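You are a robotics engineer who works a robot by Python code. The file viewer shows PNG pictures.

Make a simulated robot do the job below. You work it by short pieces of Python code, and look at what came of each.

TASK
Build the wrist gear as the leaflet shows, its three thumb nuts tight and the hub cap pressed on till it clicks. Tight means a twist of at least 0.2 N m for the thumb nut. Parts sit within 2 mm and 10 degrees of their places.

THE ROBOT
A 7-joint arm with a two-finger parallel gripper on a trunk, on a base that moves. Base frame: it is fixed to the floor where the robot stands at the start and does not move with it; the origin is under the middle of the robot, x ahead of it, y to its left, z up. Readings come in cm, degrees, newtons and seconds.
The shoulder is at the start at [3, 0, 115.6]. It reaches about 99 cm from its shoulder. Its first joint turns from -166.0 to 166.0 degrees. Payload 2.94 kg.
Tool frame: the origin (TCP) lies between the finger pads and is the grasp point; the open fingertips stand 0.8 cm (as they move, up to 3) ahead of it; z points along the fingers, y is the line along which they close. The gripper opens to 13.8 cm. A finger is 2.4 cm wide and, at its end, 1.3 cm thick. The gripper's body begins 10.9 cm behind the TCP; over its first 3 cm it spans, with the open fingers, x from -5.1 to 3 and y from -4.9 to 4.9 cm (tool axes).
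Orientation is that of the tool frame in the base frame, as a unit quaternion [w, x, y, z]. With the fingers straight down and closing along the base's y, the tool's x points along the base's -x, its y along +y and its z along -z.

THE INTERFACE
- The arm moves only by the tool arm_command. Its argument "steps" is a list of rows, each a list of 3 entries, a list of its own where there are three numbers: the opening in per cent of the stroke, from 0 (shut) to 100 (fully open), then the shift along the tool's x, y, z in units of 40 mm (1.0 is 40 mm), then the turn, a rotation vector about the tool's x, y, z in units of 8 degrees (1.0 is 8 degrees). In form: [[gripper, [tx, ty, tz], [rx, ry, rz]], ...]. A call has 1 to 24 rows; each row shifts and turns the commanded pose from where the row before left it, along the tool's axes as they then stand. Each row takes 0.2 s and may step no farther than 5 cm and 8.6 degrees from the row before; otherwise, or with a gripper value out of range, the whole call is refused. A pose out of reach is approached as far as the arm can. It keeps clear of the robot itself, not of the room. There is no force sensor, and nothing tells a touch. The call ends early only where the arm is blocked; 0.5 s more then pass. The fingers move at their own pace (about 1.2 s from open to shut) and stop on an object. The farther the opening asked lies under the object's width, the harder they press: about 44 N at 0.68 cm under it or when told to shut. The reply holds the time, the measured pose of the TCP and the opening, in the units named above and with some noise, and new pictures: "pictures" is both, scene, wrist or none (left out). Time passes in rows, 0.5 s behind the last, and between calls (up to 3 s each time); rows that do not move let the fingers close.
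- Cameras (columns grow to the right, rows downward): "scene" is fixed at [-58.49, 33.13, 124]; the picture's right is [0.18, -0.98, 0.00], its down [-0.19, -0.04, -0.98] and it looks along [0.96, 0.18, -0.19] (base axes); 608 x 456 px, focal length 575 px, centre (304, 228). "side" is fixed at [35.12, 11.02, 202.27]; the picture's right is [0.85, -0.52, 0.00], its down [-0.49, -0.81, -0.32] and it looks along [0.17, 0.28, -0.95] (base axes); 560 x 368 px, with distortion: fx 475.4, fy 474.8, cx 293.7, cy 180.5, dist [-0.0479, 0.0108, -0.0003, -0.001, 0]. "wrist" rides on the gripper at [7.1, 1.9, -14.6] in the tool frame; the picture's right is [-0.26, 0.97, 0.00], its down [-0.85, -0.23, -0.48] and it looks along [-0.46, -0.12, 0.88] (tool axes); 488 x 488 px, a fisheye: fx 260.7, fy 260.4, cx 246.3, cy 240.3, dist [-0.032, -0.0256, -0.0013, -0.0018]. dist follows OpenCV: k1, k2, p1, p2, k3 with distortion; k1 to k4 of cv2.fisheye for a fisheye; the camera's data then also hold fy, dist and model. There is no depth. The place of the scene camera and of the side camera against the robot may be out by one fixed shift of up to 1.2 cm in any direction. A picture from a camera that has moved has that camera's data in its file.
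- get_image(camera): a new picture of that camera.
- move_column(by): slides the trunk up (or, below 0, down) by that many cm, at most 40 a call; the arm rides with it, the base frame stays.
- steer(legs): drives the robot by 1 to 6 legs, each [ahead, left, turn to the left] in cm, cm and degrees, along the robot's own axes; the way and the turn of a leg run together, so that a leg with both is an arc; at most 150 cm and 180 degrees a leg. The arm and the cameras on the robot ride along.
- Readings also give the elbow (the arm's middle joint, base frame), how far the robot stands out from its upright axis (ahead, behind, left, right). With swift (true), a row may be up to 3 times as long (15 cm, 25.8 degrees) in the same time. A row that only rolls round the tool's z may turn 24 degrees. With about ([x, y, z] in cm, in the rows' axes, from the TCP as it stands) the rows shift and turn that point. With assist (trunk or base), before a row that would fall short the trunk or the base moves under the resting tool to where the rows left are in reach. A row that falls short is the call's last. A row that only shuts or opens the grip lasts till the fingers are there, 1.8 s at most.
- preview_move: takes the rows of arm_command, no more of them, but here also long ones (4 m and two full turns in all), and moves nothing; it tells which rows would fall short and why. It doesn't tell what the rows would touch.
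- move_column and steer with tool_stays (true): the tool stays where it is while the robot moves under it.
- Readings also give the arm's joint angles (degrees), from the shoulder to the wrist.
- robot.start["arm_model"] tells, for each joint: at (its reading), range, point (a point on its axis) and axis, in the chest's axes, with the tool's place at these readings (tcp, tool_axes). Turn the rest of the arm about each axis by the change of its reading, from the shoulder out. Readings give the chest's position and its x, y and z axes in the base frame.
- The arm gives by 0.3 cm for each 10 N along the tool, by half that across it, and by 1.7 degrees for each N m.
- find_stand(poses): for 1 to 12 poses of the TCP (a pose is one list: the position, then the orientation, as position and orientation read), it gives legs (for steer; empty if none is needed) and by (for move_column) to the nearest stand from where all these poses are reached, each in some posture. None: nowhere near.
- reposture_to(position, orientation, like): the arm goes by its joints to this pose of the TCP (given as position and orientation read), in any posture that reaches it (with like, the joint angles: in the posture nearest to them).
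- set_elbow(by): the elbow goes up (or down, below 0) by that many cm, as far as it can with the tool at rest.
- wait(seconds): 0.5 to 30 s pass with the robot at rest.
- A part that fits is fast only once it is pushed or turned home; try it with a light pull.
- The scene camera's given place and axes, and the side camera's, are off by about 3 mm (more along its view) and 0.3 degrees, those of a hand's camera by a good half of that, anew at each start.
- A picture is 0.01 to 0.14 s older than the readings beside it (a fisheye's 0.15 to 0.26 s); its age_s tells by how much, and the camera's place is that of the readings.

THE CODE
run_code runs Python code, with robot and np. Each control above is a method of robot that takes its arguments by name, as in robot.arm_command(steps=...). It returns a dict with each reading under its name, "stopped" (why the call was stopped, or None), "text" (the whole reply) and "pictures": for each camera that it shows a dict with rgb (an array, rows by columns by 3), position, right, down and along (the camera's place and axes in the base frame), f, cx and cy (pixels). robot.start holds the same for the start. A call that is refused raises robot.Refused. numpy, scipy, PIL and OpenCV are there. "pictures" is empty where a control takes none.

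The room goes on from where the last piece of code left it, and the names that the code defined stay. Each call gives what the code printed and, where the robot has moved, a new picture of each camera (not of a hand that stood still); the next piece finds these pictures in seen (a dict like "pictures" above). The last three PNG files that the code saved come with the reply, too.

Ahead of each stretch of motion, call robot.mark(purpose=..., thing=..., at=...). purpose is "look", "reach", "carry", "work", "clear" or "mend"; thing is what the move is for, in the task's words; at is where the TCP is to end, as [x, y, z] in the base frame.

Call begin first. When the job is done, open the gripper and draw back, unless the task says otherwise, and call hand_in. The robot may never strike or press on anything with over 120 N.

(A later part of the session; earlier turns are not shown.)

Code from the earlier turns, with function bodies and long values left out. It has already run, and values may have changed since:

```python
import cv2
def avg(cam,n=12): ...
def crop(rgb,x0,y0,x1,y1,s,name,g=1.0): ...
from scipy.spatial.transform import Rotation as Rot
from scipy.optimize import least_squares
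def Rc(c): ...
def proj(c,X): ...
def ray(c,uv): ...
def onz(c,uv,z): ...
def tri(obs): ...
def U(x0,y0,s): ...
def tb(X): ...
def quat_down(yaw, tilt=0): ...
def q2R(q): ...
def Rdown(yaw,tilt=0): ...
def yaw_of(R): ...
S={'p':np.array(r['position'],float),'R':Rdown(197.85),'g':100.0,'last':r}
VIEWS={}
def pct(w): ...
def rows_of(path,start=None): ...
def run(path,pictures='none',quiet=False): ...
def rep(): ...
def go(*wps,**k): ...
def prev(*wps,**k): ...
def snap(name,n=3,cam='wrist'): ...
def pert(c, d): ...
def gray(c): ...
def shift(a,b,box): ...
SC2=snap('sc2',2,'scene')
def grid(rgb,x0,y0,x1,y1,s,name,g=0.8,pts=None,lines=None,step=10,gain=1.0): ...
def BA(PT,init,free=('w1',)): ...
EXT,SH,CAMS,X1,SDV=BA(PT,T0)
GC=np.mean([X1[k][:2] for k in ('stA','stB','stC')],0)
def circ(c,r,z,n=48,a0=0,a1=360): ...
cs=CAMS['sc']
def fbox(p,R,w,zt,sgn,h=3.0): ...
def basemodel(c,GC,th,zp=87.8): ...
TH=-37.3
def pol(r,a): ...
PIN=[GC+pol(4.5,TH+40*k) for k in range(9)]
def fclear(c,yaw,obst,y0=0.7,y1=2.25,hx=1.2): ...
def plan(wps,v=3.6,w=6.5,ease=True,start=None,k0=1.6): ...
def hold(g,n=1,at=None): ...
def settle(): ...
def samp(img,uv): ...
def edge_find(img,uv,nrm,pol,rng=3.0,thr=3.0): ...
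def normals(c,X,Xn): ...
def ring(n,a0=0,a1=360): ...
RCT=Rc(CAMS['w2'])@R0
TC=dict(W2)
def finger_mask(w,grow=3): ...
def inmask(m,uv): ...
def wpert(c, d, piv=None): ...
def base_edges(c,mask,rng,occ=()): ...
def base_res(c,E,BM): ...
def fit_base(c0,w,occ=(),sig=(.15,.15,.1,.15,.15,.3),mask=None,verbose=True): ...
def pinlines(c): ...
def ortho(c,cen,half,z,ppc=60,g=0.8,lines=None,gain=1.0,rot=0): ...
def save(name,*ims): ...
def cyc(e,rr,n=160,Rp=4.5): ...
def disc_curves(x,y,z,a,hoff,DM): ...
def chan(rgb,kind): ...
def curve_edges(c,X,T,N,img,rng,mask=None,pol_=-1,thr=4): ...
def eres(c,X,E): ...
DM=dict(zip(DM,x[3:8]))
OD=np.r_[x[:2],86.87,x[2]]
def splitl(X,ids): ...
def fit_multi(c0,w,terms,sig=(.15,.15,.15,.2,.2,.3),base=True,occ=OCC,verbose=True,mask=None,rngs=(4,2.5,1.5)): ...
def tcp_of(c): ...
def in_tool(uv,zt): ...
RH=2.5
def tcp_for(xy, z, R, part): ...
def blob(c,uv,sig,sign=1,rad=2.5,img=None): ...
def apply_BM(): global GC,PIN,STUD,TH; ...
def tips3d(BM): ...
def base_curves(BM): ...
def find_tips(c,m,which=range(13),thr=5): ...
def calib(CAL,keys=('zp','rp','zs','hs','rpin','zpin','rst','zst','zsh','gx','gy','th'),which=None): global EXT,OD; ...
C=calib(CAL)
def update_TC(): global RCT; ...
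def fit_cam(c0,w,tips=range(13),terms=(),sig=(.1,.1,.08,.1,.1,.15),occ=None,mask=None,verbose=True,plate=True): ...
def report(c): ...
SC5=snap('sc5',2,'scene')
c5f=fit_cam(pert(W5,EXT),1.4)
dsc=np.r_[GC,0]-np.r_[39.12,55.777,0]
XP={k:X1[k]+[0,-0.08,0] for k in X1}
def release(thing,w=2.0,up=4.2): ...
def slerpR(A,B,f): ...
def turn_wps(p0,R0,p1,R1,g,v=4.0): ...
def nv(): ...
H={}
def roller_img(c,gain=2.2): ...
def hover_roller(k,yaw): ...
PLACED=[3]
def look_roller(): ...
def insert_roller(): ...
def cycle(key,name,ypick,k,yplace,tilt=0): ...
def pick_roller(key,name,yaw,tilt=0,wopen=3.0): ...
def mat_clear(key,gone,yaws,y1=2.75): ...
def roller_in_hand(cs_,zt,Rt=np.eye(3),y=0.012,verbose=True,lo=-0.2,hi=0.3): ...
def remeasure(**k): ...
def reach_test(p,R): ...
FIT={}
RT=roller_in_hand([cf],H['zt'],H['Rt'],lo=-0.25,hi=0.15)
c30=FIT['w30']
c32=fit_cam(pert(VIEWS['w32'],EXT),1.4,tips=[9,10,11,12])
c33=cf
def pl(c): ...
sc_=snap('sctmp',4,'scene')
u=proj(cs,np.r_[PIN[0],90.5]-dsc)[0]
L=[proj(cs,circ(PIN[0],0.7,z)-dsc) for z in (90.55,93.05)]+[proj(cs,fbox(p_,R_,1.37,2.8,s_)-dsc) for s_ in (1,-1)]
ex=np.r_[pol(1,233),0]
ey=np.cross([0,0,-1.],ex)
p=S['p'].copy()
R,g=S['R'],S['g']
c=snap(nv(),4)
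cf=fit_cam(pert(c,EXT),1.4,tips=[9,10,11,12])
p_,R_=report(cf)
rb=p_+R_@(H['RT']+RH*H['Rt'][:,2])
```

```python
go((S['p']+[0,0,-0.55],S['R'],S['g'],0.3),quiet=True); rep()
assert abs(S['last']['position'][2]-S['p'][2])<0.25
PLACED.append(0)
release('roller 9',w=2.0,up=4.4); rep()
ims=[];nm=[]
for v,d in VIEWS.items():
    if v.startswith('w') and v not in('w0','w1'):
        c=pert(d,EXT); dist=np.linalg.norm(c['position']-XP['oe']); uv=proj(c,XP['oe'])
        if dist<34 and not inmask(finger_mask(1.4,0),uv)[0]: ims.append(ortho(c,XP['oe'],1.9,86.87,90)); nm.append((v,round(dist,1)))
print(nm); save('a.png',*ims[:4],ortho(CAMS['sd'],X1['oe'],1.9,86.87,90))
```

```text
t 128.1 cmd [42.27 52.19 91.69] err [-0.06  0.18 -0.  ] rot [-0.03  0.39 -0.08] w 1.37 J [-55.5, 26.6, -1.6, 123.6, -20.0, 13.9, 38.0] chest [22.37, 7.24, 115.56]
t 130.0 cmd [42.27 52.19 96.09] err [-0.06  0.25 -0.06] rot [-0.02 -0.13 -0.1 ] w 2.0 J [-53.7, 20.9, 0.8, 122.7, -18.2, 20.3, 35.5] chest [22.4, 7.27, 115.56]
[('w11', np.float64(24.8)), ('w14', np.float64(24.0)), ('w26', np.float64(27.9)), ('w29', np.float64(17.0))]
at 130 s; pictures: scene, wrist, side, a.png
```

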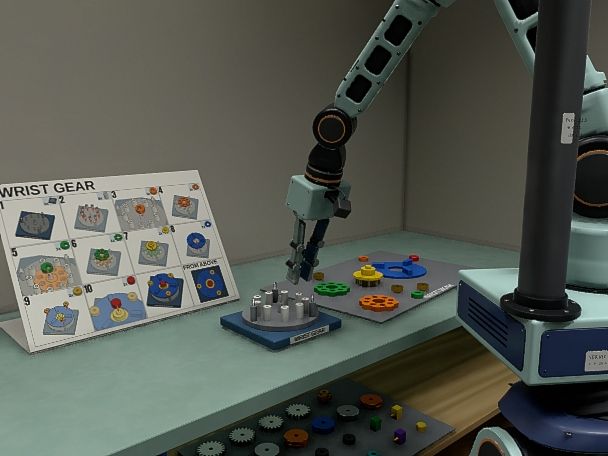

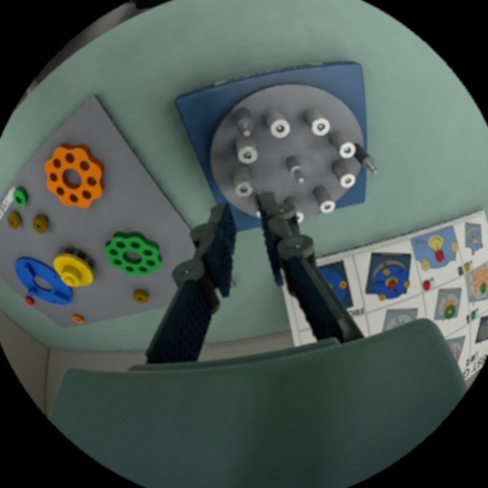

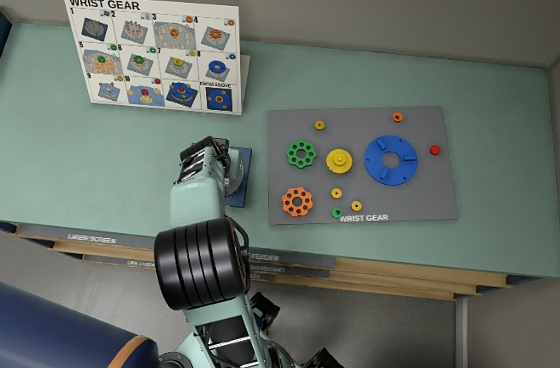

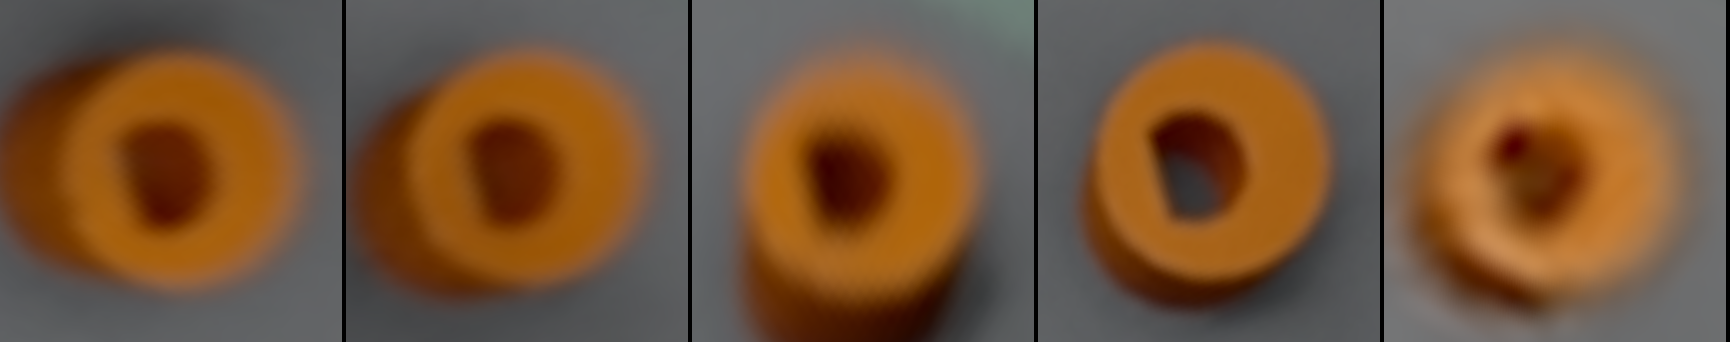

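```python
CM={'ro':1.27,'rh':0.62,'f':0.38,'e':0.24}
def cam_curves(x,y,z,a,CM,sg):
    """x,y: centre of the outer circle; a: direction the flat faces; sg=+1: flat on the thin side (orange), -1: green"""
    o,t=ring(48); d=np.r_[pol(1,a),0]; n_=np.r_[pol(1,a+90),0]; c0=np.array([x,y,z]); h=c0+sg*CM['e']*d
    o2,t2=ring(20,a+68,a+304); s=np.linspace(-0.33,0.33,9)
    X=np.r_[c0+CM['ro']*o,h+CM['rh']*o2,h+CM['f']*d+s[:,None]*n_]; T=np.r_[t,t2,np.tile(n_,(9,1))]; N=np.r_[o,-o2,np.tile(-d,(9,1))]
    return X,T,N,np.r_[np.zeros(48),np.ones(20),np.full(9,2)]
def openl(X,ids): return [X[ids==i] for i in np.unique(ids)]
def fit_camdisc(c,x0,z,sg,kind,free=True,mask=None,rngs=(4,2.5,1.5)):
    x=np.r_[x0,[CM[k] for k in CM]] if free else np.array(x0,float)
    cur=lambda x:cam_curves(x[0],x[1],z,x[2],dict(zip(CM,x[3:])) if free else CM,sg)
    img=c['rgb'][...,0]*0.5+c['rgb'][...,1]-c['rgb'][...,2] if kind=='o' else c['rgb'][...,1]*1.5-c['rgb'][...,0]*0.5
    for rng in rngs:
        X,T,N,ids=cur(x); E_=curve_edges(c,X,T,N,img.astype(np.float32),rng,mask)
        s=least_squares(lambda x:eres(c,cur(x)[0],E_)/0.2,x,loss='soft_l1'); x=s.x
    print(x.round(3),len(E_[0]),(s.fun.std()*0.2).round(2)); return x,cur(x)
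c=pert(VIEWS['w29'],EXT); x,cv_=fit_camdisc(c,[88.42,44.86,195],86.87,1,'o'); ims=[ortho(c,x[:2],1.7,86.87,120,lines=openl(cv_[0],cv_[3]))]; xo=x
for v in ('w14','w11'):
    c=pert(VIEWS[v],EXT); x,cv_=fit_camdisc(c,[88.45,44.8,195],86.87,1,'o')
for v,d in VIEWS.items():
    if v.startswith('w') and v not in('w0','w1'):
        c=pert(d,EXT); dist=np.linalg.norm(c['position']-XP['ge']); uv=proj(c,XP['ge'])
        if dist<27 and not inmask(finger_mask(1.4,0),uv)[0]:
            print(v,round(dist,1),end=' '); x,cv_=fit_camdisc(c,[*XP['ge'][:2],178],86.85,-1,'g'); ims.append(ortho(c,x[:2],1.7,86.85,120,lines=openl(cv_[0],cv_[3])))
save('a.png',*ims[:4])
ims=[]
for v in ('w5','w6','w13','w21'):
    a=np.radians(np.linspace(142.7+55,142.7+305,30)); L=np.c_[GC[0]+0.58*np.cos(a),GC[1]+0.58*np.sin(a)]
    ims.append(ortho(FIT[v],GC,1.1,89.85,180,g=1,gain=1.3,lines=[np.r_[L,L[:1]]]))
save('b.png',*ims)
```

```text
[ 88.385  44.835 193.971   1.291   0.603   0.372   0.239] 77 0.1
[ 88.435  44.766 194.253   1.286   0.582   0.344   0.214] 77 0.13
[ 88.425  44.751 199.606   1.285   0.582   0.342   0.215] 77 0.13
w3 24.3 [ 59.935  30.998 173.394   1.29    0.577   0.352   0.276] 69 0.29
w17 22.3 [ 59.846  30.913 175.813   1.285   0.572   0.355   0.247] 77 0.15
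at 130 s; pictures: a.png, b.png
```

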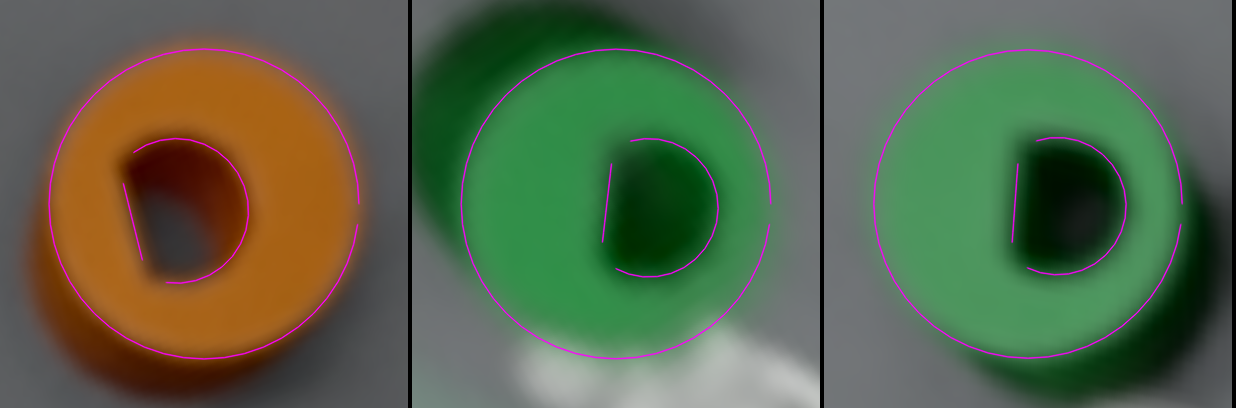

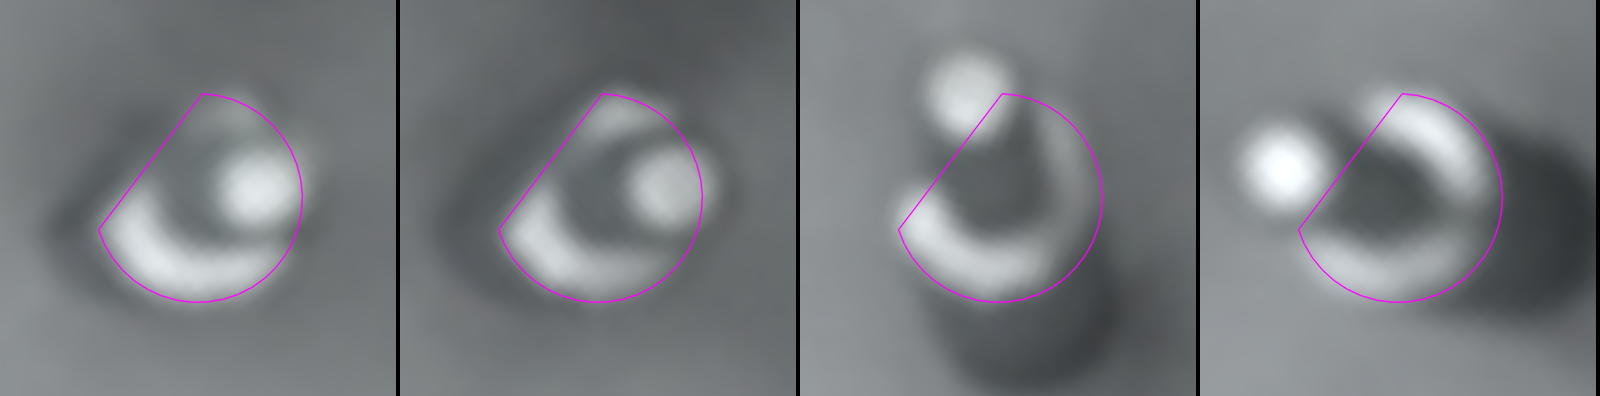

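```python
CM.update(ro=1.29,rh=0.603,f=0.372,e=0.24)
c=pert(VIEWS['w29'],EXT); d=c['position'][:2]-xo[:2]; a=np.degrees(np.arctan2(d[1],d[0])); print(d,c['position'][2]-86.87)
for v,xy in (('w29',xo[:2]),('w11',[88.425,44.751]),('w14',[88.435,44.766])):
    c=pert(VIEWS[v],EXT); d=c['position'][:2]-xy; a=np.degrees(np.arctan2(d[1],d[0])); o,t=ring(12,a-35,a+35); zz=85.9
    for i in range(2):
        E_=curve_edges(c,np.r_[xy,zz]+1.275*o,t,o,(c['rgb'][...,0]-c['rgb'][...,2]),2.0,thr=1)
        zz=least_squares(lambda z:eres(c,np.r_[xy,z[0]]+1.275*o,E_),[zz]).x[0]
    print(v,'cam bottom',zz,len(E_[0]))
settle(); rep(); c=snap(nv(),3); cf=fit_cam(pert(c,EXT),2.0,tips=[9,10,11,12]); p_,R_=report(cf)
sc_=snap('sctmp',4,'scene')
csf=dict(cs); csf['position']=cs['position']+dsc+[0,0,-0.04]   # scene camera in the refined frame
def fimg(sc_,p_,R_,w,sh=0):
    u=proj(csf,p_+R_@[0,0,2])[0]; return grid(sc_['rgb'],u[0]-18,u[1]-14,u[0]+18,u[1]+16,14,None,g=0.8,gain=1.4,lines=[proj(csf,fbox(p_,R_,w,2.7,s_)) for s_ in (1,-1)])
save('a.png',fimg(sc_,p_,R_,2.0),fimg(SC2,*tcp_of(C['w2']),3.4),fimg(SC5,*tcp_of(c5f),1.36))
print('rollers in scene'); u=proj(csf,np.r_[GC,90])[0]
grid(sc_['rgb'],u[0]-42,u[1]-24,u[0]+42,u[1]+24,14,'b.png',lines=[proj(csf,circ(q,0.7,90.65)) for q in PIN])
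```

```text
[-4.58316094 -7.79585732] 14.479875401698067
w29 cam bottom 86.02663224590559 12
w11 cam bottom 86.01362688691701 12
w14 cam bottom 86.0104640214551 12
t 130.5 cmd [42.27 52.19 96.09] err [-0.08  0.21 -0.04] rot [ 0.03  0.02 -0.07] w 1.94 J [-53.8, 20.8, 0.7, 122.7, -18.2, 20.3, 35.6] chest [22.39, 7.26, 115.56]
 fit d [ 0.13  0.14 -0.06 -0.   -0.08  0.1 ] rim 76 0.19 sq 50 0.21 tips 3 0.29
 true tcp [42.304 52.396 96.066] -cmd [ 0.036  0.204 -0.028] rot [-0.05 -0.16 -0.04]
rollers in scene
at 131 s; pictures: scene, wrist, side, a.png, b.png
```

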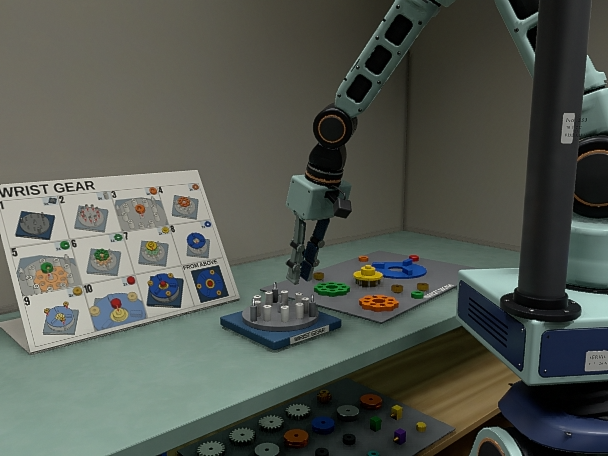

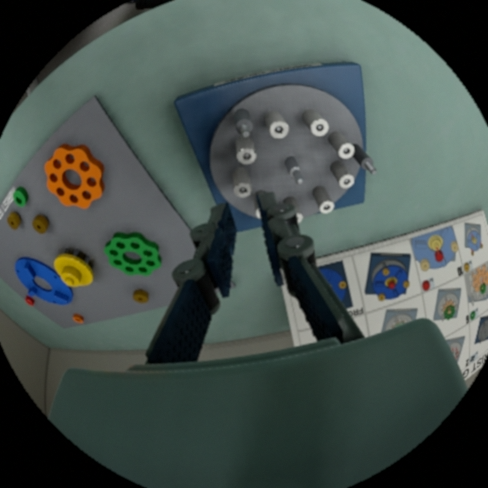

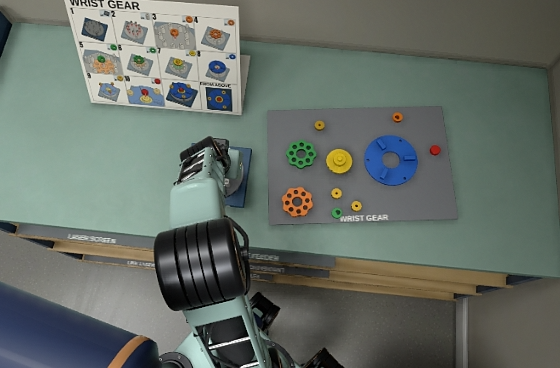

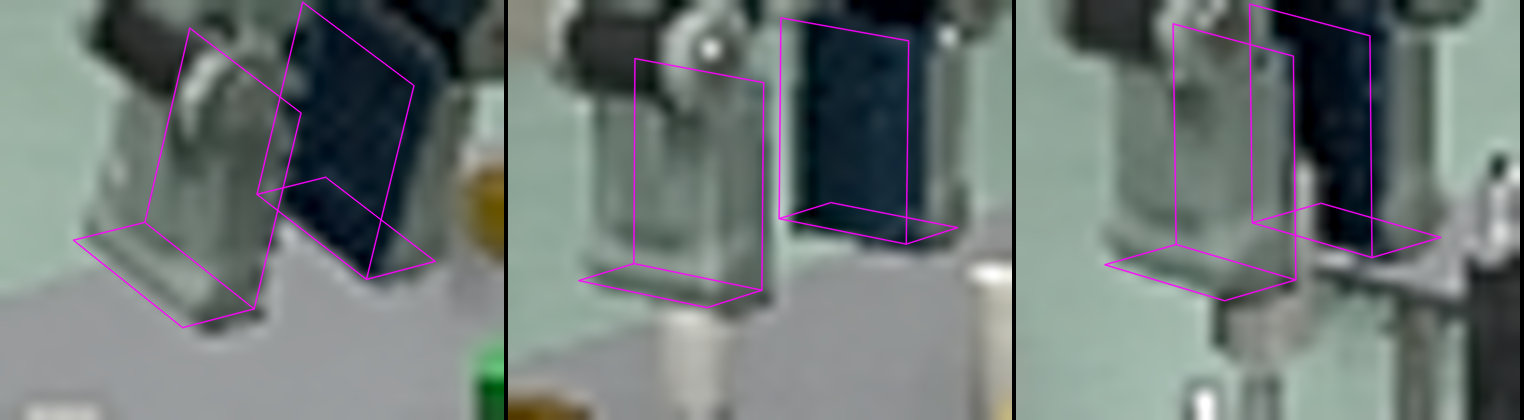

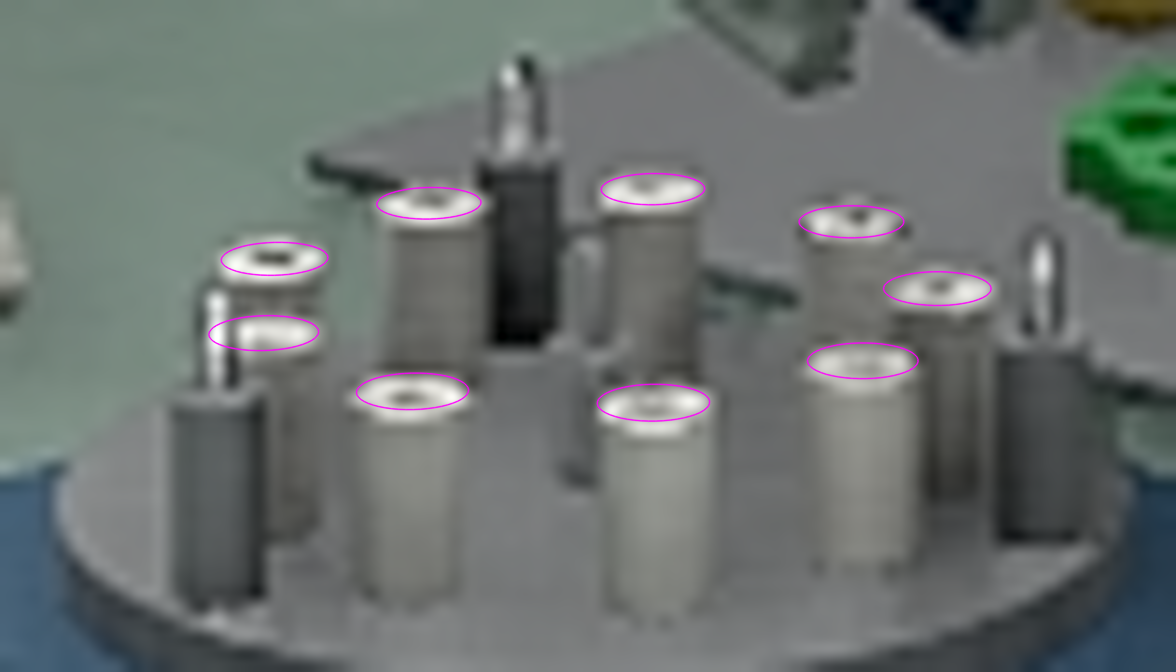

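```python
def tool_cam(c,Rt,ztop):
    """camera c expressed in the held part's frame (z up, part top at z=0 on the tool axis point ztop)"""
    raise NotImplementedError
def pick_part(name,xy,ztcp,yaw,tilt,wopen,wgrip,zfly=95.8,zgrip=2.5,n=3):
    Y=Rdown(yaw,tilt); tcp=np.r_[np.asarray(xy)[:2]-(Y@[0,0,zgrip])[:2],ztcp]
    robot.mark(purpose='reach',thing=name,at=[float(v) for v in tcp])
    zf=max(S['p'][2],zfly)
    path=plan([(np.r_[S['p'][:2]*0.3+tcp[:2]*0.7,zf],slerpR(S['R'],Y,0.75),pct(wopen),4.2),(np.r_[tcp[:2],min(zf,tcp[2]+4.5)],Y,pct(wopen),3.5),(tcp+[0,0,1.5],Y,pct(wopen),1.6),(tcp,Y,pct(wopen),0.8)])
    run(path,quiet=True); run(hold(pct(wgrip),2))
    c=snap(nv(),n); ca_=pert(c,EXT); p_,R_=tcp_of(ca_)
    z=(p_[2]+S['p'][2]+S['last']['position'][2])/3; print(' cam tcp',p_.round(2),'z used',round(z,2))
    H.clear(); H.update(name=name,tilt=tilt,yaw=yaw,Y=Y,pick=c,p=np.r_[S['p'][:2],z],w=S['last']['gripper_width']); return c
def pickcam(c):
    """the wrist picture c as if taken at the pick pose: the held part then has its pick-time world coordinates"""
    d=dict(c); d['position']=H['p']+H['Y']@TC['position']; d['right'],d['down'],d['along']=RCT@H['Y'].T; return d
def to_now(X,cf):
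    p_,R_=tcp_of(cf); return p_+(np.asarray(X)-H['p'])@H['Y']@R_.T
def ang_now(a,cf):
    v=to_now(np.r_[pol(1,a),0],cf)-to_now(np.zeros(3),cf); return np.degrees(np.arctan2(v[1],v[0]))
def place_pose(Xp,Xt,dyaw):
    """tool pose that brings the pick-time world point Xp to Xt, turned by dyaw about the vertical"""
    Q=Rot.from_euler('z',dyaw,degrees=True).as_matrix(); return np.asarray(Xt)-Q@(np.asarray(Xp)-H['p']),Q@H['Y']
def carry(p1,Y,zfly,at=None,lift=3.0):
    robot.mark(purpose='carry',thing=H['name'],at=[float(v) for v in (p1 if at is None else at)])
    g=S['g']; p=S['p']
    go((p+[0,0,lift],S['R'],g,2.2),(np.r_[p[:2]*0.8+p1[:2]*0.2,zfly],slerpR(S['R'],Y,0.25),g,4.0),(np.r_[p1[:2],zfly],Y,g,3.8),(p1,Y,g,1.0),quiet=True)
    settle(); rep()
def pad_mask(w,grow=1):
    m=np.zeros((488,488),np.uint8); zt=2.85
    for sg in (1,-1):
        for (xa,ya,yb,z0,z1) in [(1.3,0,1.35,zt,zt-3.5),(1.7,0.3,2.2,zt-2.4,zt-4.3),(1.5,-0.05,2.2,zt-4,zt-8)]:
            pts=np.array([[0.1+sx*xa,sg*(w/2+y),z] for sx in (1,-1) for y in (ya,yb) for z in (z0,z1)])
            cv2.fillConvexPoly(m,cv2.convexHull(np.round(proj(TC,pts)-0.5).astype(np.int32)),1)
    return cv2.dilate(m,np.ones((2*grow+1,2*grow+1),np.uint8))>0
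c=pick_part('orange cam',[88.40,44.82],89.2,224,-9,3.55,2.1)
assert 2.3<H['w']<2.7
pc=pickcam(c); x,cv_=fit_camdisc(pc,[88.40,44.82,194],86.87,1,'o',free=False,mask=pad_mask(2.5)); H['x']=x
save('a.png',ortho(pc,x[:2],2.0,86.87,120,lines=openl(cv_[0],cv_[3]),gain=1.4))
```

```text
t 135.5 cmd [88.12 44.55 89.2 ] err [ 0.23  0.13 -0.25] rot [0.03 0.1  0.08] w 2.59 J [-8.6, 70.0, 8.4, 40.6, -6.2, 61.3, -12.8] chest [22.39, 7.26, 115.56]
 cam tcp [88.09 44.76 89.14] z used 89.1
[ 88.225  44.649 191.217] 53 0.3
at 136 s; pictures: scene, wrist, side, a.png
```

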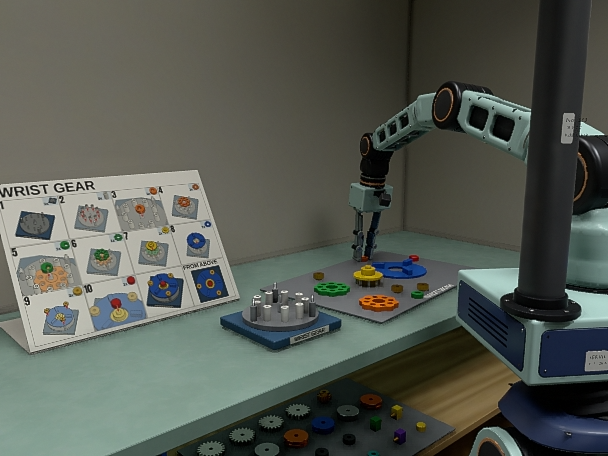

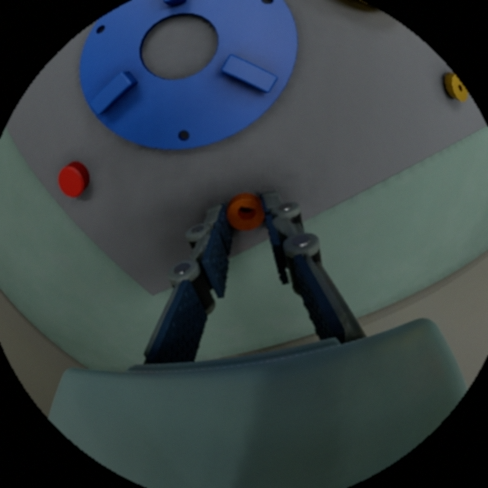

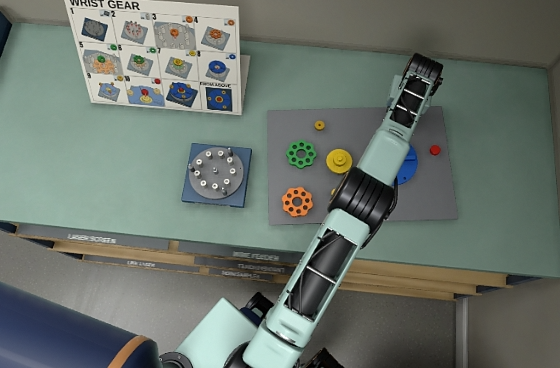

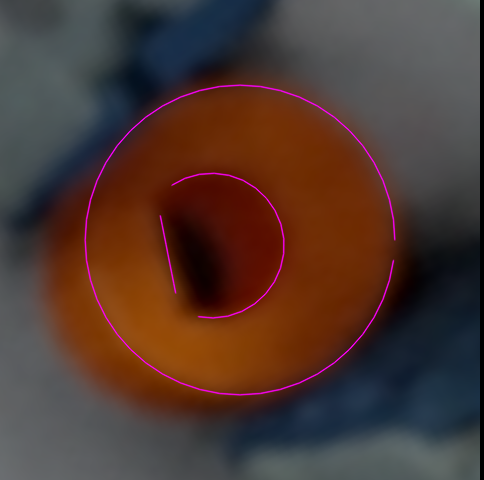

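```python
x=H['x']+[0.05,0.05,0]; x[2]=194.0; H['x']=x; TK=0.9
hole=lambda x,sg: np.r_[x[:2]+sg*CM['e']*pol(1,x[2]),86.87-TK]
FL=TH+180
p1,Y=place_pose(hole(x,1),np.r_[GC+0.1*pol(1,FL),91.75],FL-x[2]); print(p1,yaw_of(Y))
carry(p1,Y,96.2,at=p1-[0,0,91.75-88.06])
c=snap(nv(),5); cf=fit_cam(pert(c,EXT),2.6,tips=[9,10,11]); report(cf); H['cf']=cf
pc=pickcam(c); cv_=cam_curves(x[0],x[1],86.87,x[2],CM,1)
def enh(c,kind):
    d=dict(c); r_,g_,b_=[c['rgb'][...,i]+6 for i in range(3)]
    v={'gr':g_/r_*300,'lg':np.log(g_)*90-200}[kind]; d['rgb']=np.stack([v]*3,-1).astype(np.float32); return d
L=openl(cv_[0],cv_[3])+[onz(pc,proj(pc,circ(x,1.275,86.87-TK)),86.87)]
save('a.png',ortho(pc,x[:2],2.0,86.87,120,gain=1.4),ortho(pc,x[:2],2.0,86.87,120,lines=L,gain=1.4),ortho(enh(pc,'gr'),x[:2],2.0,86.87,120,lines=L,g=1))
```

```text
[39.01358518 55.58652168 94.87548077] 172.6600635842358
t 139.9 cmd [39.01 55.59 94.88] err [0.07 0.31 0.12] rot [-0.21  0.39  0.07] w 2.59 J [-67.1, 32.6, -8.4, 102.7, -5.7, 44.6, 89.2] chest [22.39, 7.26, 115.56]
 fit d [ 0.1  -0.14 -0.01 -0.04 -0.04 -0.01] rim 76 0.15 sq 46 0.22 tips 2 0.29
 true tcp [39.092 55.632 94.95 ] -cmd [0.079 0.045 0.075] rot [-0.11  0.42  0.06]
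at 140 s; pictures: scene, wrist, side, a.png
```

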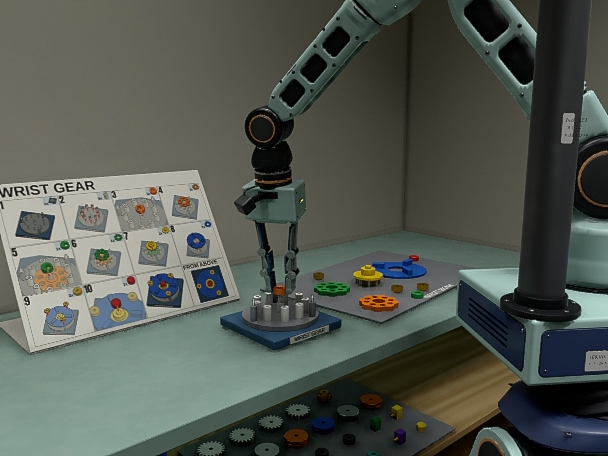

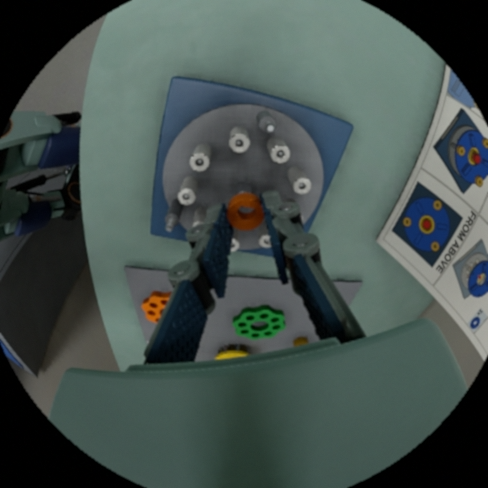

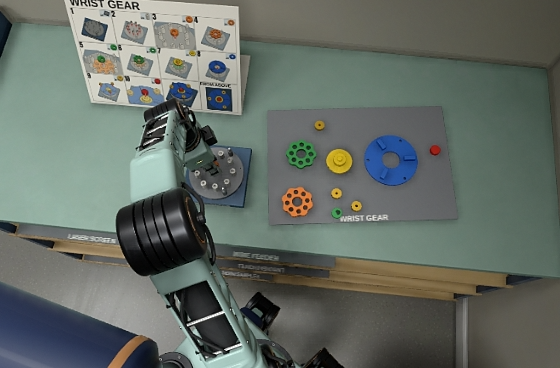

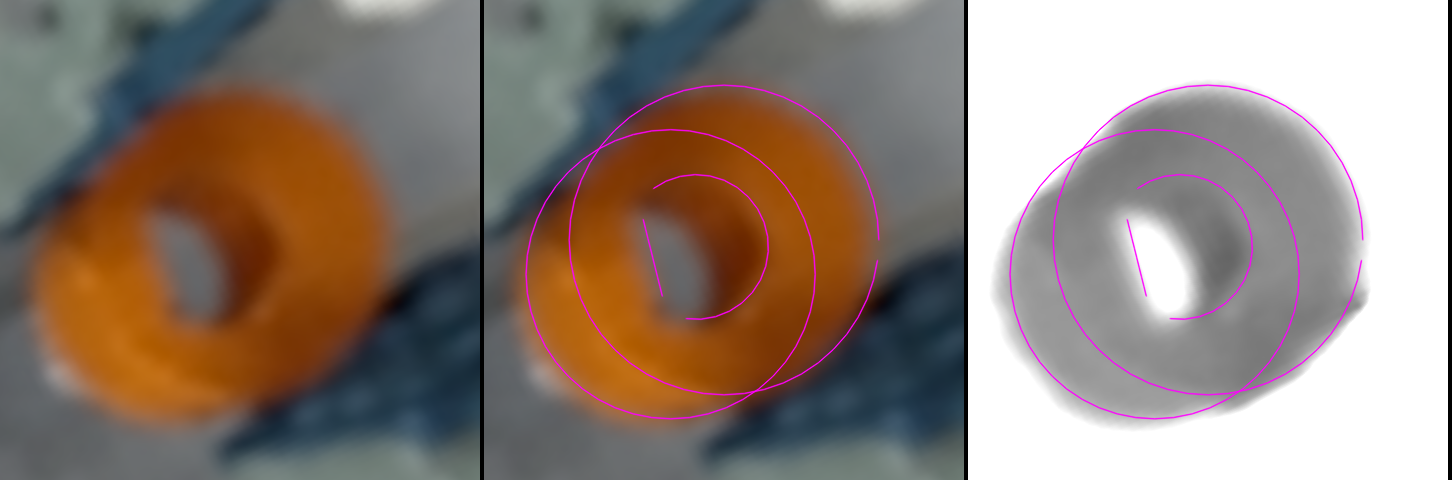

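```python
def cam_shape(sg):
    X,T,N,ids=cam_curves(0,0,0,0,{'ro':1.28,'rh':0.61,'f':0.38,'e':0.24},sg)
    def inside(P):
        h=P-[sg*0.24,0]; return (np.hypot(*P.T)<1.28)&~((np.hypot(*h.T)<0.61)&(h[:,0]<0.38))
    return X,T,N,ids,inside
def Rz(a): return Rot.from_euler('z',a,degrees=True).as_matrix()
def sil_pts(c,shape,x,z,tk):
    X,T,N,ids,inside=shape; Q=Rz(x[2]); o=np.r_[x[:2],z]; cl=(c['position']-o)@Q
    face=((cl-X)*N).sum(1)>0; Z=np.where(face,-tk,0.0); P=X+np.c_[0*Z,0*Z,Z]
    Pn=P+0.1*N; ok=np.ones(len(X),bool)
    for zz in np.linspace(0,-tk,5):
        t=(zz-cl[2])/(Pn[:,2]-cl[2]); ok&=~inside((cl+(Pn-cl)*t[:,None])[:,:2])
    return P[ok],T[ok],N[ok],ids[ok]
def fit_sil(c,shape,x0,z0,tk,img,mask,zsig=0.05,rngs=(3,2,1.5),thr=3,verbose=True,grow=0.0):
    v=np.r_[x0,z0,0.0]
    for rng in rngs:
        P,T,N,ids=sil_pts(c,shape,v[:3],v[3],tk)
        W=lambda v:(P+v[4]*N)@Rz(v[2]).T+[v[0],v[1],v[3]]
        Q=Rz(v[2]); E_=curve_edges(c,W(v),T@Q.T,N@Q.T,img,rng,mask,thr=thr)
        s=least_squares(lambda v:np.r_[eres(c,W(v),E_)/0.3,(v[3]-z0)/zsig,(v[4]-grow)/0.03],v,loss='soft_l1'); v=s.x
    sd=np.sqrt(np.diag(np.linalg.inv(s.jac.T@s.jac)))
    if verbose: print(' sil',v.round(3),'sd',sd.round(3),'n',len(E_[0]),'rms',eres(c,W(v),E_).std().round(2))
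    return v,E_,W(v)
def ochan(c): return (c['rgb'][...,0]-c['rgb'][...,2]).astype(np.float32)
def bchan(c): return (-c['rgb'][...,2]).astype(np.float32)
shp=cam_shape(1); mk=pad_mask(2.59)
v1,E1,Wp=fit_sil(pc,shp,H['x'],86.87,TK,bchan(pc),mk)
v2,E2,Wp2=fit_sil(pc,shp,H['x'],86.87,TK,ochan(pc),mk)
v3,_,_=fit_sil(pickcam(H['pick']),shp,H['x'],86.87,TK,bchan(H['pick']),mk)
save('a.png',grid(pc['rgb'],218,185,275,240,12,None,pts=E1[1],lines=[np.array([p,p+0.3]) for p in proj(pc,Wp)],gain=1.4))
for v in (v1,v2,v3):
    hb=to_now(np.r_[v[:2]+0.24*pol(1,v[2]),v[3]-TK],cf); print(hb.round(3),(hb[:2]-GC).round(3),ang_now(v[2],cf).round(1),FL)
sc_=snap('sctmp',4,'scene'); cc_=to_now(np.r_[v1[:2],v1[3]],cf); u=proj(csf,cc_)[0]
save('b.png',grid(sc_['rgb'],u[0]-16,u[1]-10,u[0]+16,u[1]+18,20,None,gain=1.4,lines=[proj(csf,circ(cc_,1.28,cc_[2]-d)) for d in (0,TK)]))
```

```text
sil [ 8.82180e+01  4.46840e+01  1.98229e+02  8.68640e+01 -3.00000e-02] sd [0.023 0.016 2.569 0.043 0.005] n 54 rms 0.36
 sil [ 8.81750e+01  4.46490e+01  1.95405e+02  8.69560e+01 -1.70000e-02] sd [0.031 0.021 1.981 0.062 0.005] n 55 rms 0.32
 sil [ 88.239  44.662 185.437  86.868   0.   ] sd [ 0.027  0.019 10.189  0.05   0.03 ] n 28 rms 0.19
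[39.036 55.764 91.819] [-0.082  0.121] 146.9 142.6600635842358
[38.989 55.786 91.911] [-0.129  0.142] 144.1 142.6600635842358
[39.066 55.775 91.823] [-0.052  0.131] 134.2 142.6600635842358
at 140 s; pictures: a.png, b.png
```

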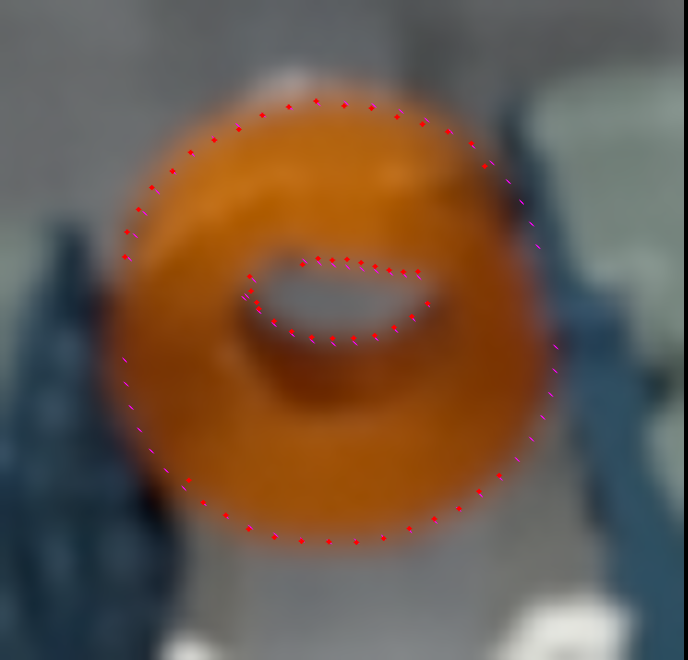

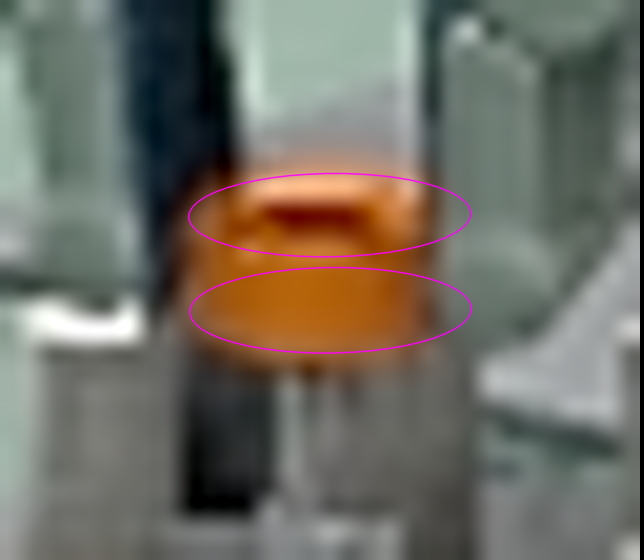

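```python
H['x']=np.array([88.205,44.672,195.2]); H['z']=86.89
def held_hole(cf,sg): x=H['x']; return to_now(np.r_[x[:2]+sg*0.24*pol(1,x[2]),H['z']-TK],cf)
def turn_about(p,R,piv,deg): Q=Rz(deg); return piv+Q@(p-piv),Q@R
hb=held_hole(cf,1); da=FL-ang_now(H['x'][2],cf); tgt=np.r_[GC+0.05*pol(1,FL),90.15]; print(hb,da)
p,R=turn_about(S['p'],S['R'],S['p']+(hb-tcp_of(cf)[0]),da); d=tgt-hb; g=S['g']
run([(p+np.r_[d[:2],-z],R,g) for z in (0.1,0.35,0.75,1.2,1.5,-d[2])],quiet=True); settle(); rep()
c=snap(nv(),5); cf=fit_cam(pert(c,EXT),2.6,tips=[9,10,11]); report(cf); hb=held_hole(cf,1); print(hb,hb[:2]-GC,ang_now(H['x'][2],cf))
pc=pickcam(c); v1,E1,Wp=fit_sil(pc,shp,H['x'],H['z'],TK,bchan(pc),mk)
ct=to_now(np.r_[H['x'][:2],H['z']],cf); cv_=cam_curves(*ct,ang_now(H['x'][2],cf),CM,1)
L=[proj(cf,l) for l in openl(cv_[0],cv_[3])]+[(proj(cf,circ(GC,0.22,91.3)),(0,255,255)),(proj(cf,circ(GC,0.3,ct[2])),(0,255,0))]
save('a.png',grid(cf['rgb'],218,185,275,240,12,None,gain=1.4),grid(cf['rgb'],218,185,275,240,12,None,lines=L,gain=1.4))
```

```text
[39.02611192 55.77716145 91.84483445] -1.2548924208974768
t 141.9 cmd [39.06 55.48 93.18] err [0.18 0.27 0.06] rot [-0.01  0.14  0.08] w 2.59 J [-67.5, 34.4, -8.9, 103.2, -5.7, 42.4, 90.8] chest [22.39, 7.26, 115.56]
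 fit d [ 0.13 -0.14 -0.07 -0.05 -0.04 -0.03] rim 75 0.19 sq 46 0.2 tips 2 0.4
 true tcp [39.201 55.53  93.225] -cmd [0.138 0.048 0.045] rot [-0.08  0.22 -0.02]
[39.14909858 55.67822582 90.11989089] [0.03113666 0.03473914] 142.58024794032124
 sil [8.8245e+01 4.4648e+01 1.7236e+02 8.6873e+01 7.4000e-02] sd [0.029 0.02  1.116 0.054 0.01 ] n 37 rms 0.62
at 142 s; pictures: scene, wrist, side, a.png
```

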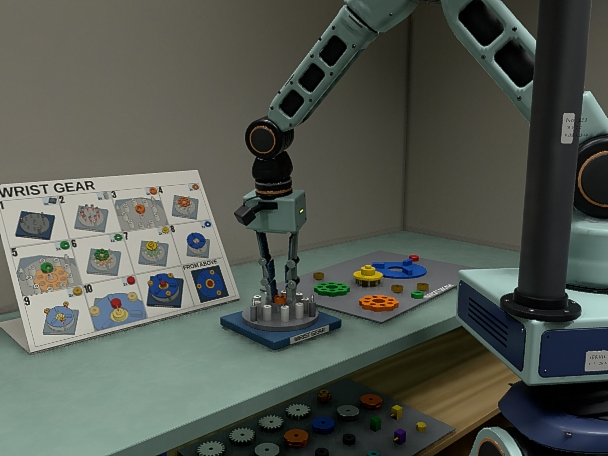

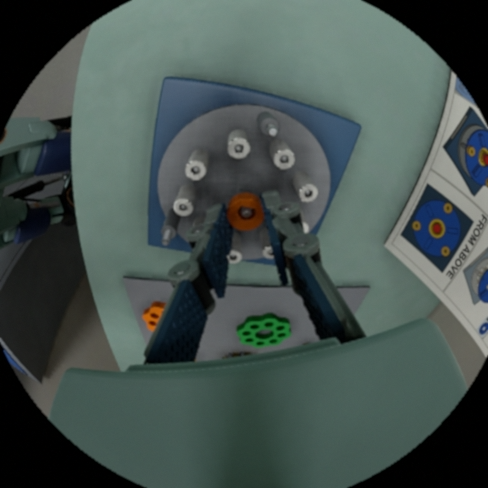

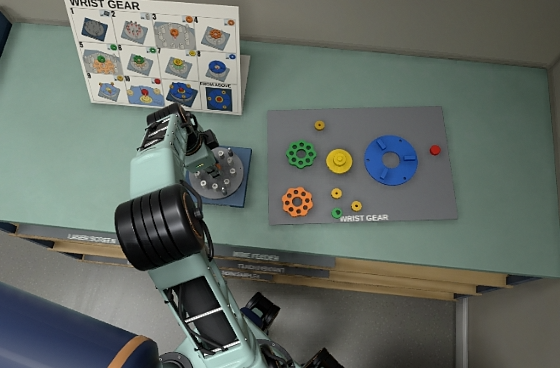

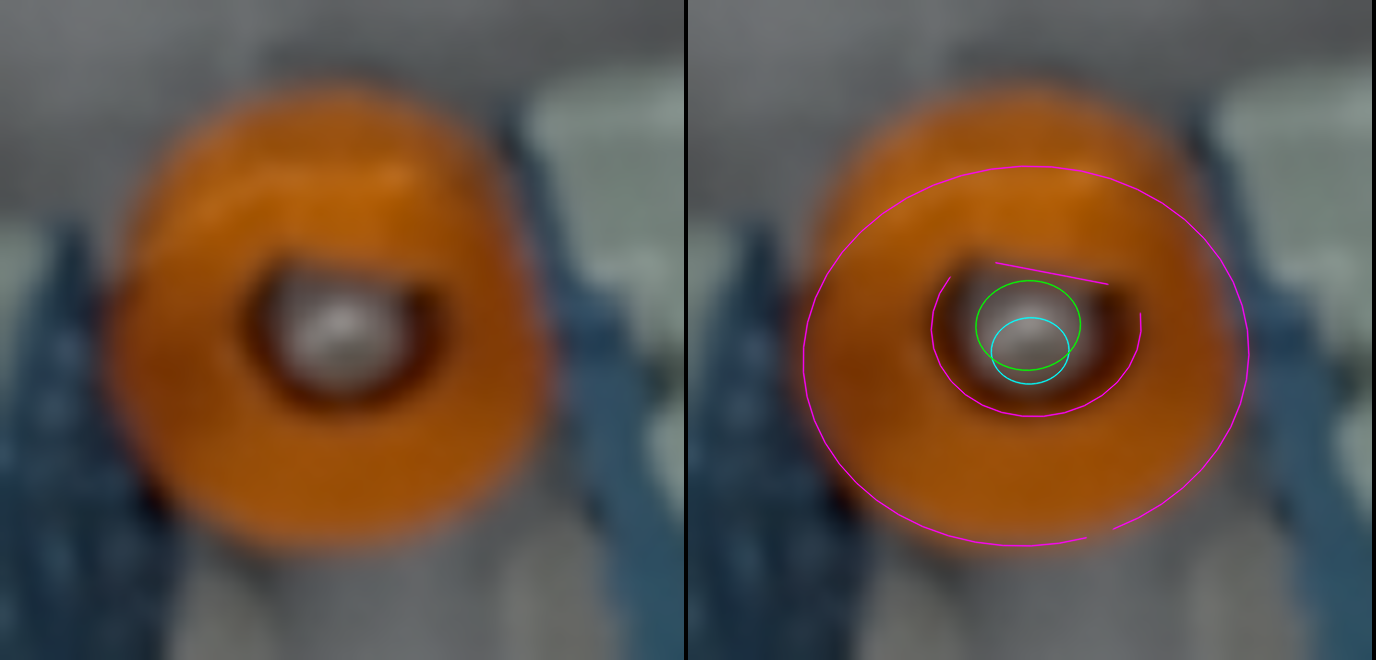

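```python
def look(w,tips=(9,10,11),n=3,**k):
    settle(); rep(); c=snap(nv(),n); cf=fit_cam(pert(c,EXT),w,tips=list(tips),**k); report(cf); H['cf']=cf; return cf
def zerr(cf): return tcp_of(cf)[0][2]-S['p'][2]
def cam_img(cf,sg):
    ct=to_now(np.r_[H['x'][:2],H['z']],cf); cv_=cam_curves(*ct,ang_now(H['x'][2],cf),CM,sg)
    return grid(cf['rgb'],218,185,275,240,10,None,lines=[proj(cf,l) for l in openl(cv_[0],cv_[3])],gain=1.4)
p=S['p']+[-0.04,-0.03,0]; R,g=S['R'],S['g']
run([(p-[0,0,z],R,g) for z in (0.05,0.2,0.45,0.75)],quiet=True)
cf=look(2.6); hb=held_hole(cf,1); print(hb,hb[:2]-GC); ims=[cam_img(cf,1)]
if zerr(cf)<0.2:
    dz=hb[2]-88.06+0.08; p=S['p'].copy()
    run([(p-[0,0,z],R,g) for z in (0.4,0.8,dz-0.2,dz)],quiet=True)
    cf=look(2.6); hb=held_hole(cf,1); print(hb,hb[:2]-GC); ims.append(cam_img(cf,1))
save('a.png',*ims)
```

```text
t 143.6 cmd [39.02 55.45 92.43] err [0.14 0.19 0.04] rot [-0.11  0.03 -0.16] w 2.59 J [-67.7, 35.2, -9.0, 103.5, -5.8, 41.3, 91.2] chest [22.42, 7.25, 115.56]
 fit d [ 0.02 -0.22 -0.03 -0.02 -0.02 -0.02] rim 75 0.21 sq 45 0.2 tips 1 0.17
 true tcp [39.129 55.506 92.441] -cmd [0.106 0.054 0.01 ] rot [-0.05 -0.03 -0.06]
[39.09048982 55.65551264 89.33534429] [-0.0274721   0.01202597]
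t 145.1 cmd [39.02 55.45 91.08] err [0.08 0.31 0.01] rot [-0.11  0.15 -0.16] w 2.59 J [-67.6, 36.6, -8.9, 103.5, -5.7, 39.8, 91.3] chest [22.41, 6.99, 115.53]
 fit d [ 0.15 -0.19 -0.02 -0.02 -0.03 -0.01] rim 74 0.24 sq 44 0.23 tips 1 0.4
 true tcp [39.139 55.514 91.223] -cmd [0.117 0.062 0.148] rot [-0.    0.04 -0.01]
[39.09716077 55.66636313 88.11748249] [-0.02080114  0.02287646]
at 145 s; pictures: scene, wrist, side, a.png
```

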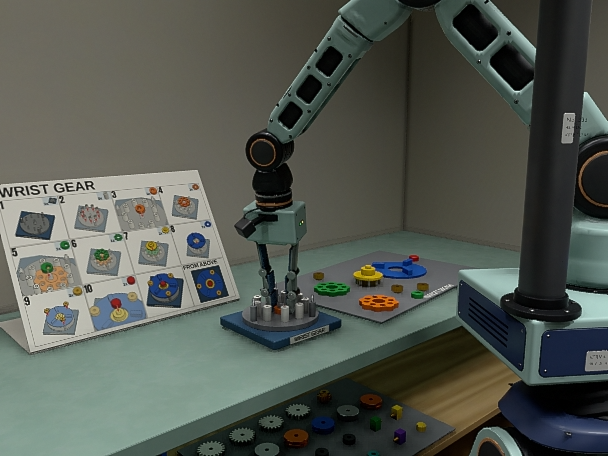

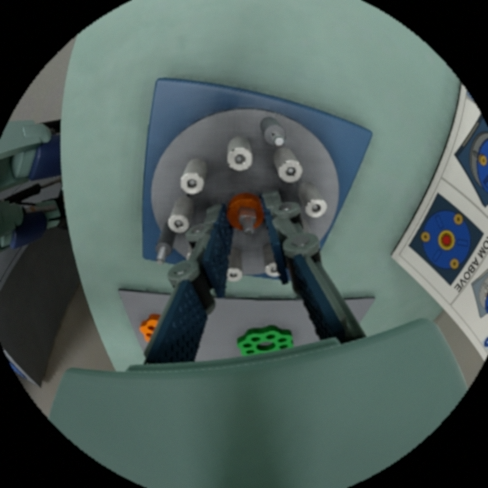

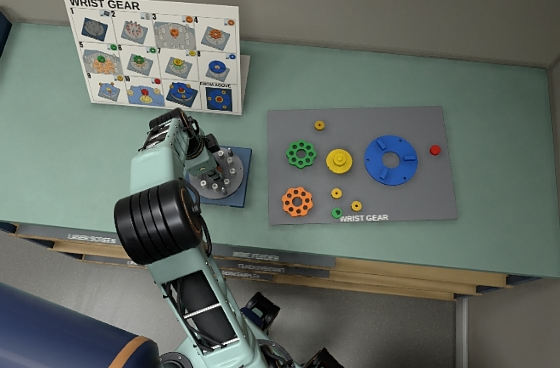

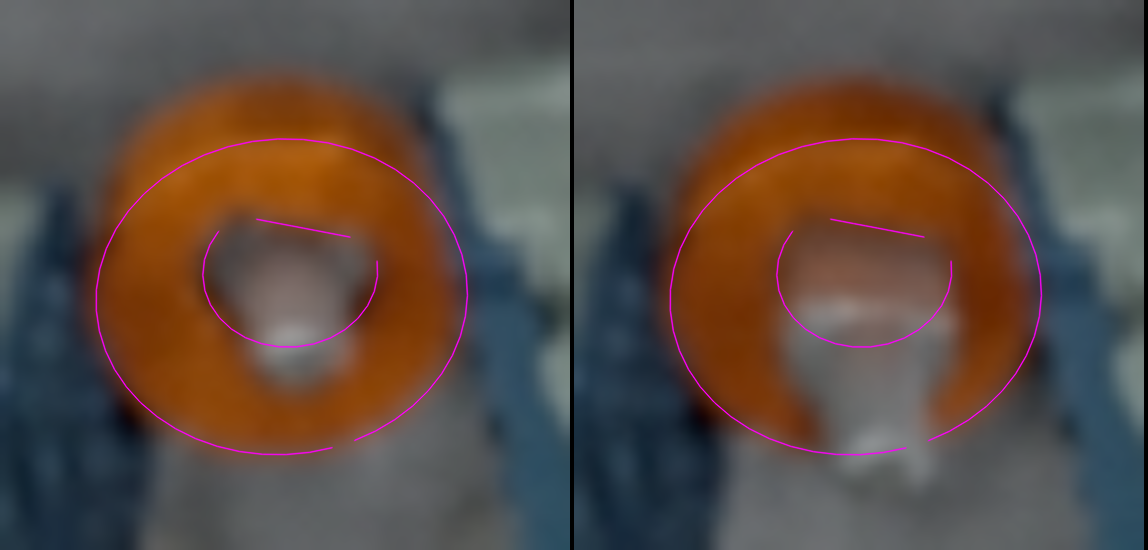

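```python
release('orange cam',w=3.1,up=4.5)
S['p']=S['p']+np.array([0.05,0.1,0.0])
print(OD)
c=pick_part('orange disc',OD[:2],89.33,OD[3]+22.5+225,0,8.8,7.0,zgrip=0)
pc=pickcam(c)
def disc_shape(hoff):
    X,T,N,ids=disc_curves(0,0,0,0,hoff,DM); n=1000; m=np.zeros((n,n),np.uint8); f=lambda P:np.round((P[:,:2]*100+500)).astype(np.int32)
    cv2.fillPoly(m,[f(X[ids==0])],1)
    for i in range(1,10): cv2.fillPoly(m,[f(X[ids==i])],0)
    def inside(P): q=np.clip(f(P),0,n-1); return m[q[:,1],q[:,0]]>0
    return X,T,N,ids,inside
oshape=disc_shape(22.5); gshape=disc_shape(0)
mk=pad_mask(H['w'])
v1,E1,Wp=fit_sil(pc,oshape,OD[[0,1,3]],86.87,TK,bchan(pc),mk,zsig=0.1,rngs=(4,2.5,1.5))
v2,E2,_=fit_sil(pc,oshape,v1[:3],86.87,TK,ochan(pc),mk,zsig=0.1)
X,T,N,ids=disc_curves(v1[0],v1[1],v1[3],v1[2],22.5,DM)
save('a.png',grid(pc['rgb'],165,140,330,285,6,None,pts=E1[1],lines=[proj(pc,l) for l in splitl(X,ids)],gain=1.2))
```

```text
[52.89205423 38.63948948 86.85621287 -1.3743783 ]
t 151.6 cmd [52.89 38.64 89.33] err [-0.1   0.11  0.18] rot [ 0.22 -0.13  0.05] w 6.94 J [-22.4, 29.8, 9.0, 120.3, -8.9, 30.3, -10.4] chest [22.38, 7.01, 115.53]
 cam tcp [52.72 38.6  89.62] z used 89.49
 sil [ 5.3014e+01  3.8518e+01 -2.0580e+00  8.6796e+01 -6.5000e-02] sd [0.007 0.009 0.121 0.022 0.004] n 181 rms 0.57
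 sil [ 5.3098e+01  3.8597e+01 -1.3410e+00  8.6670e+01 -1.2000e-02] sd [0.005 0.006 0.078 0.015 0.002] n 264 rms 0.39
at 152 s; pictures: scene, wrist, side, a.png
```

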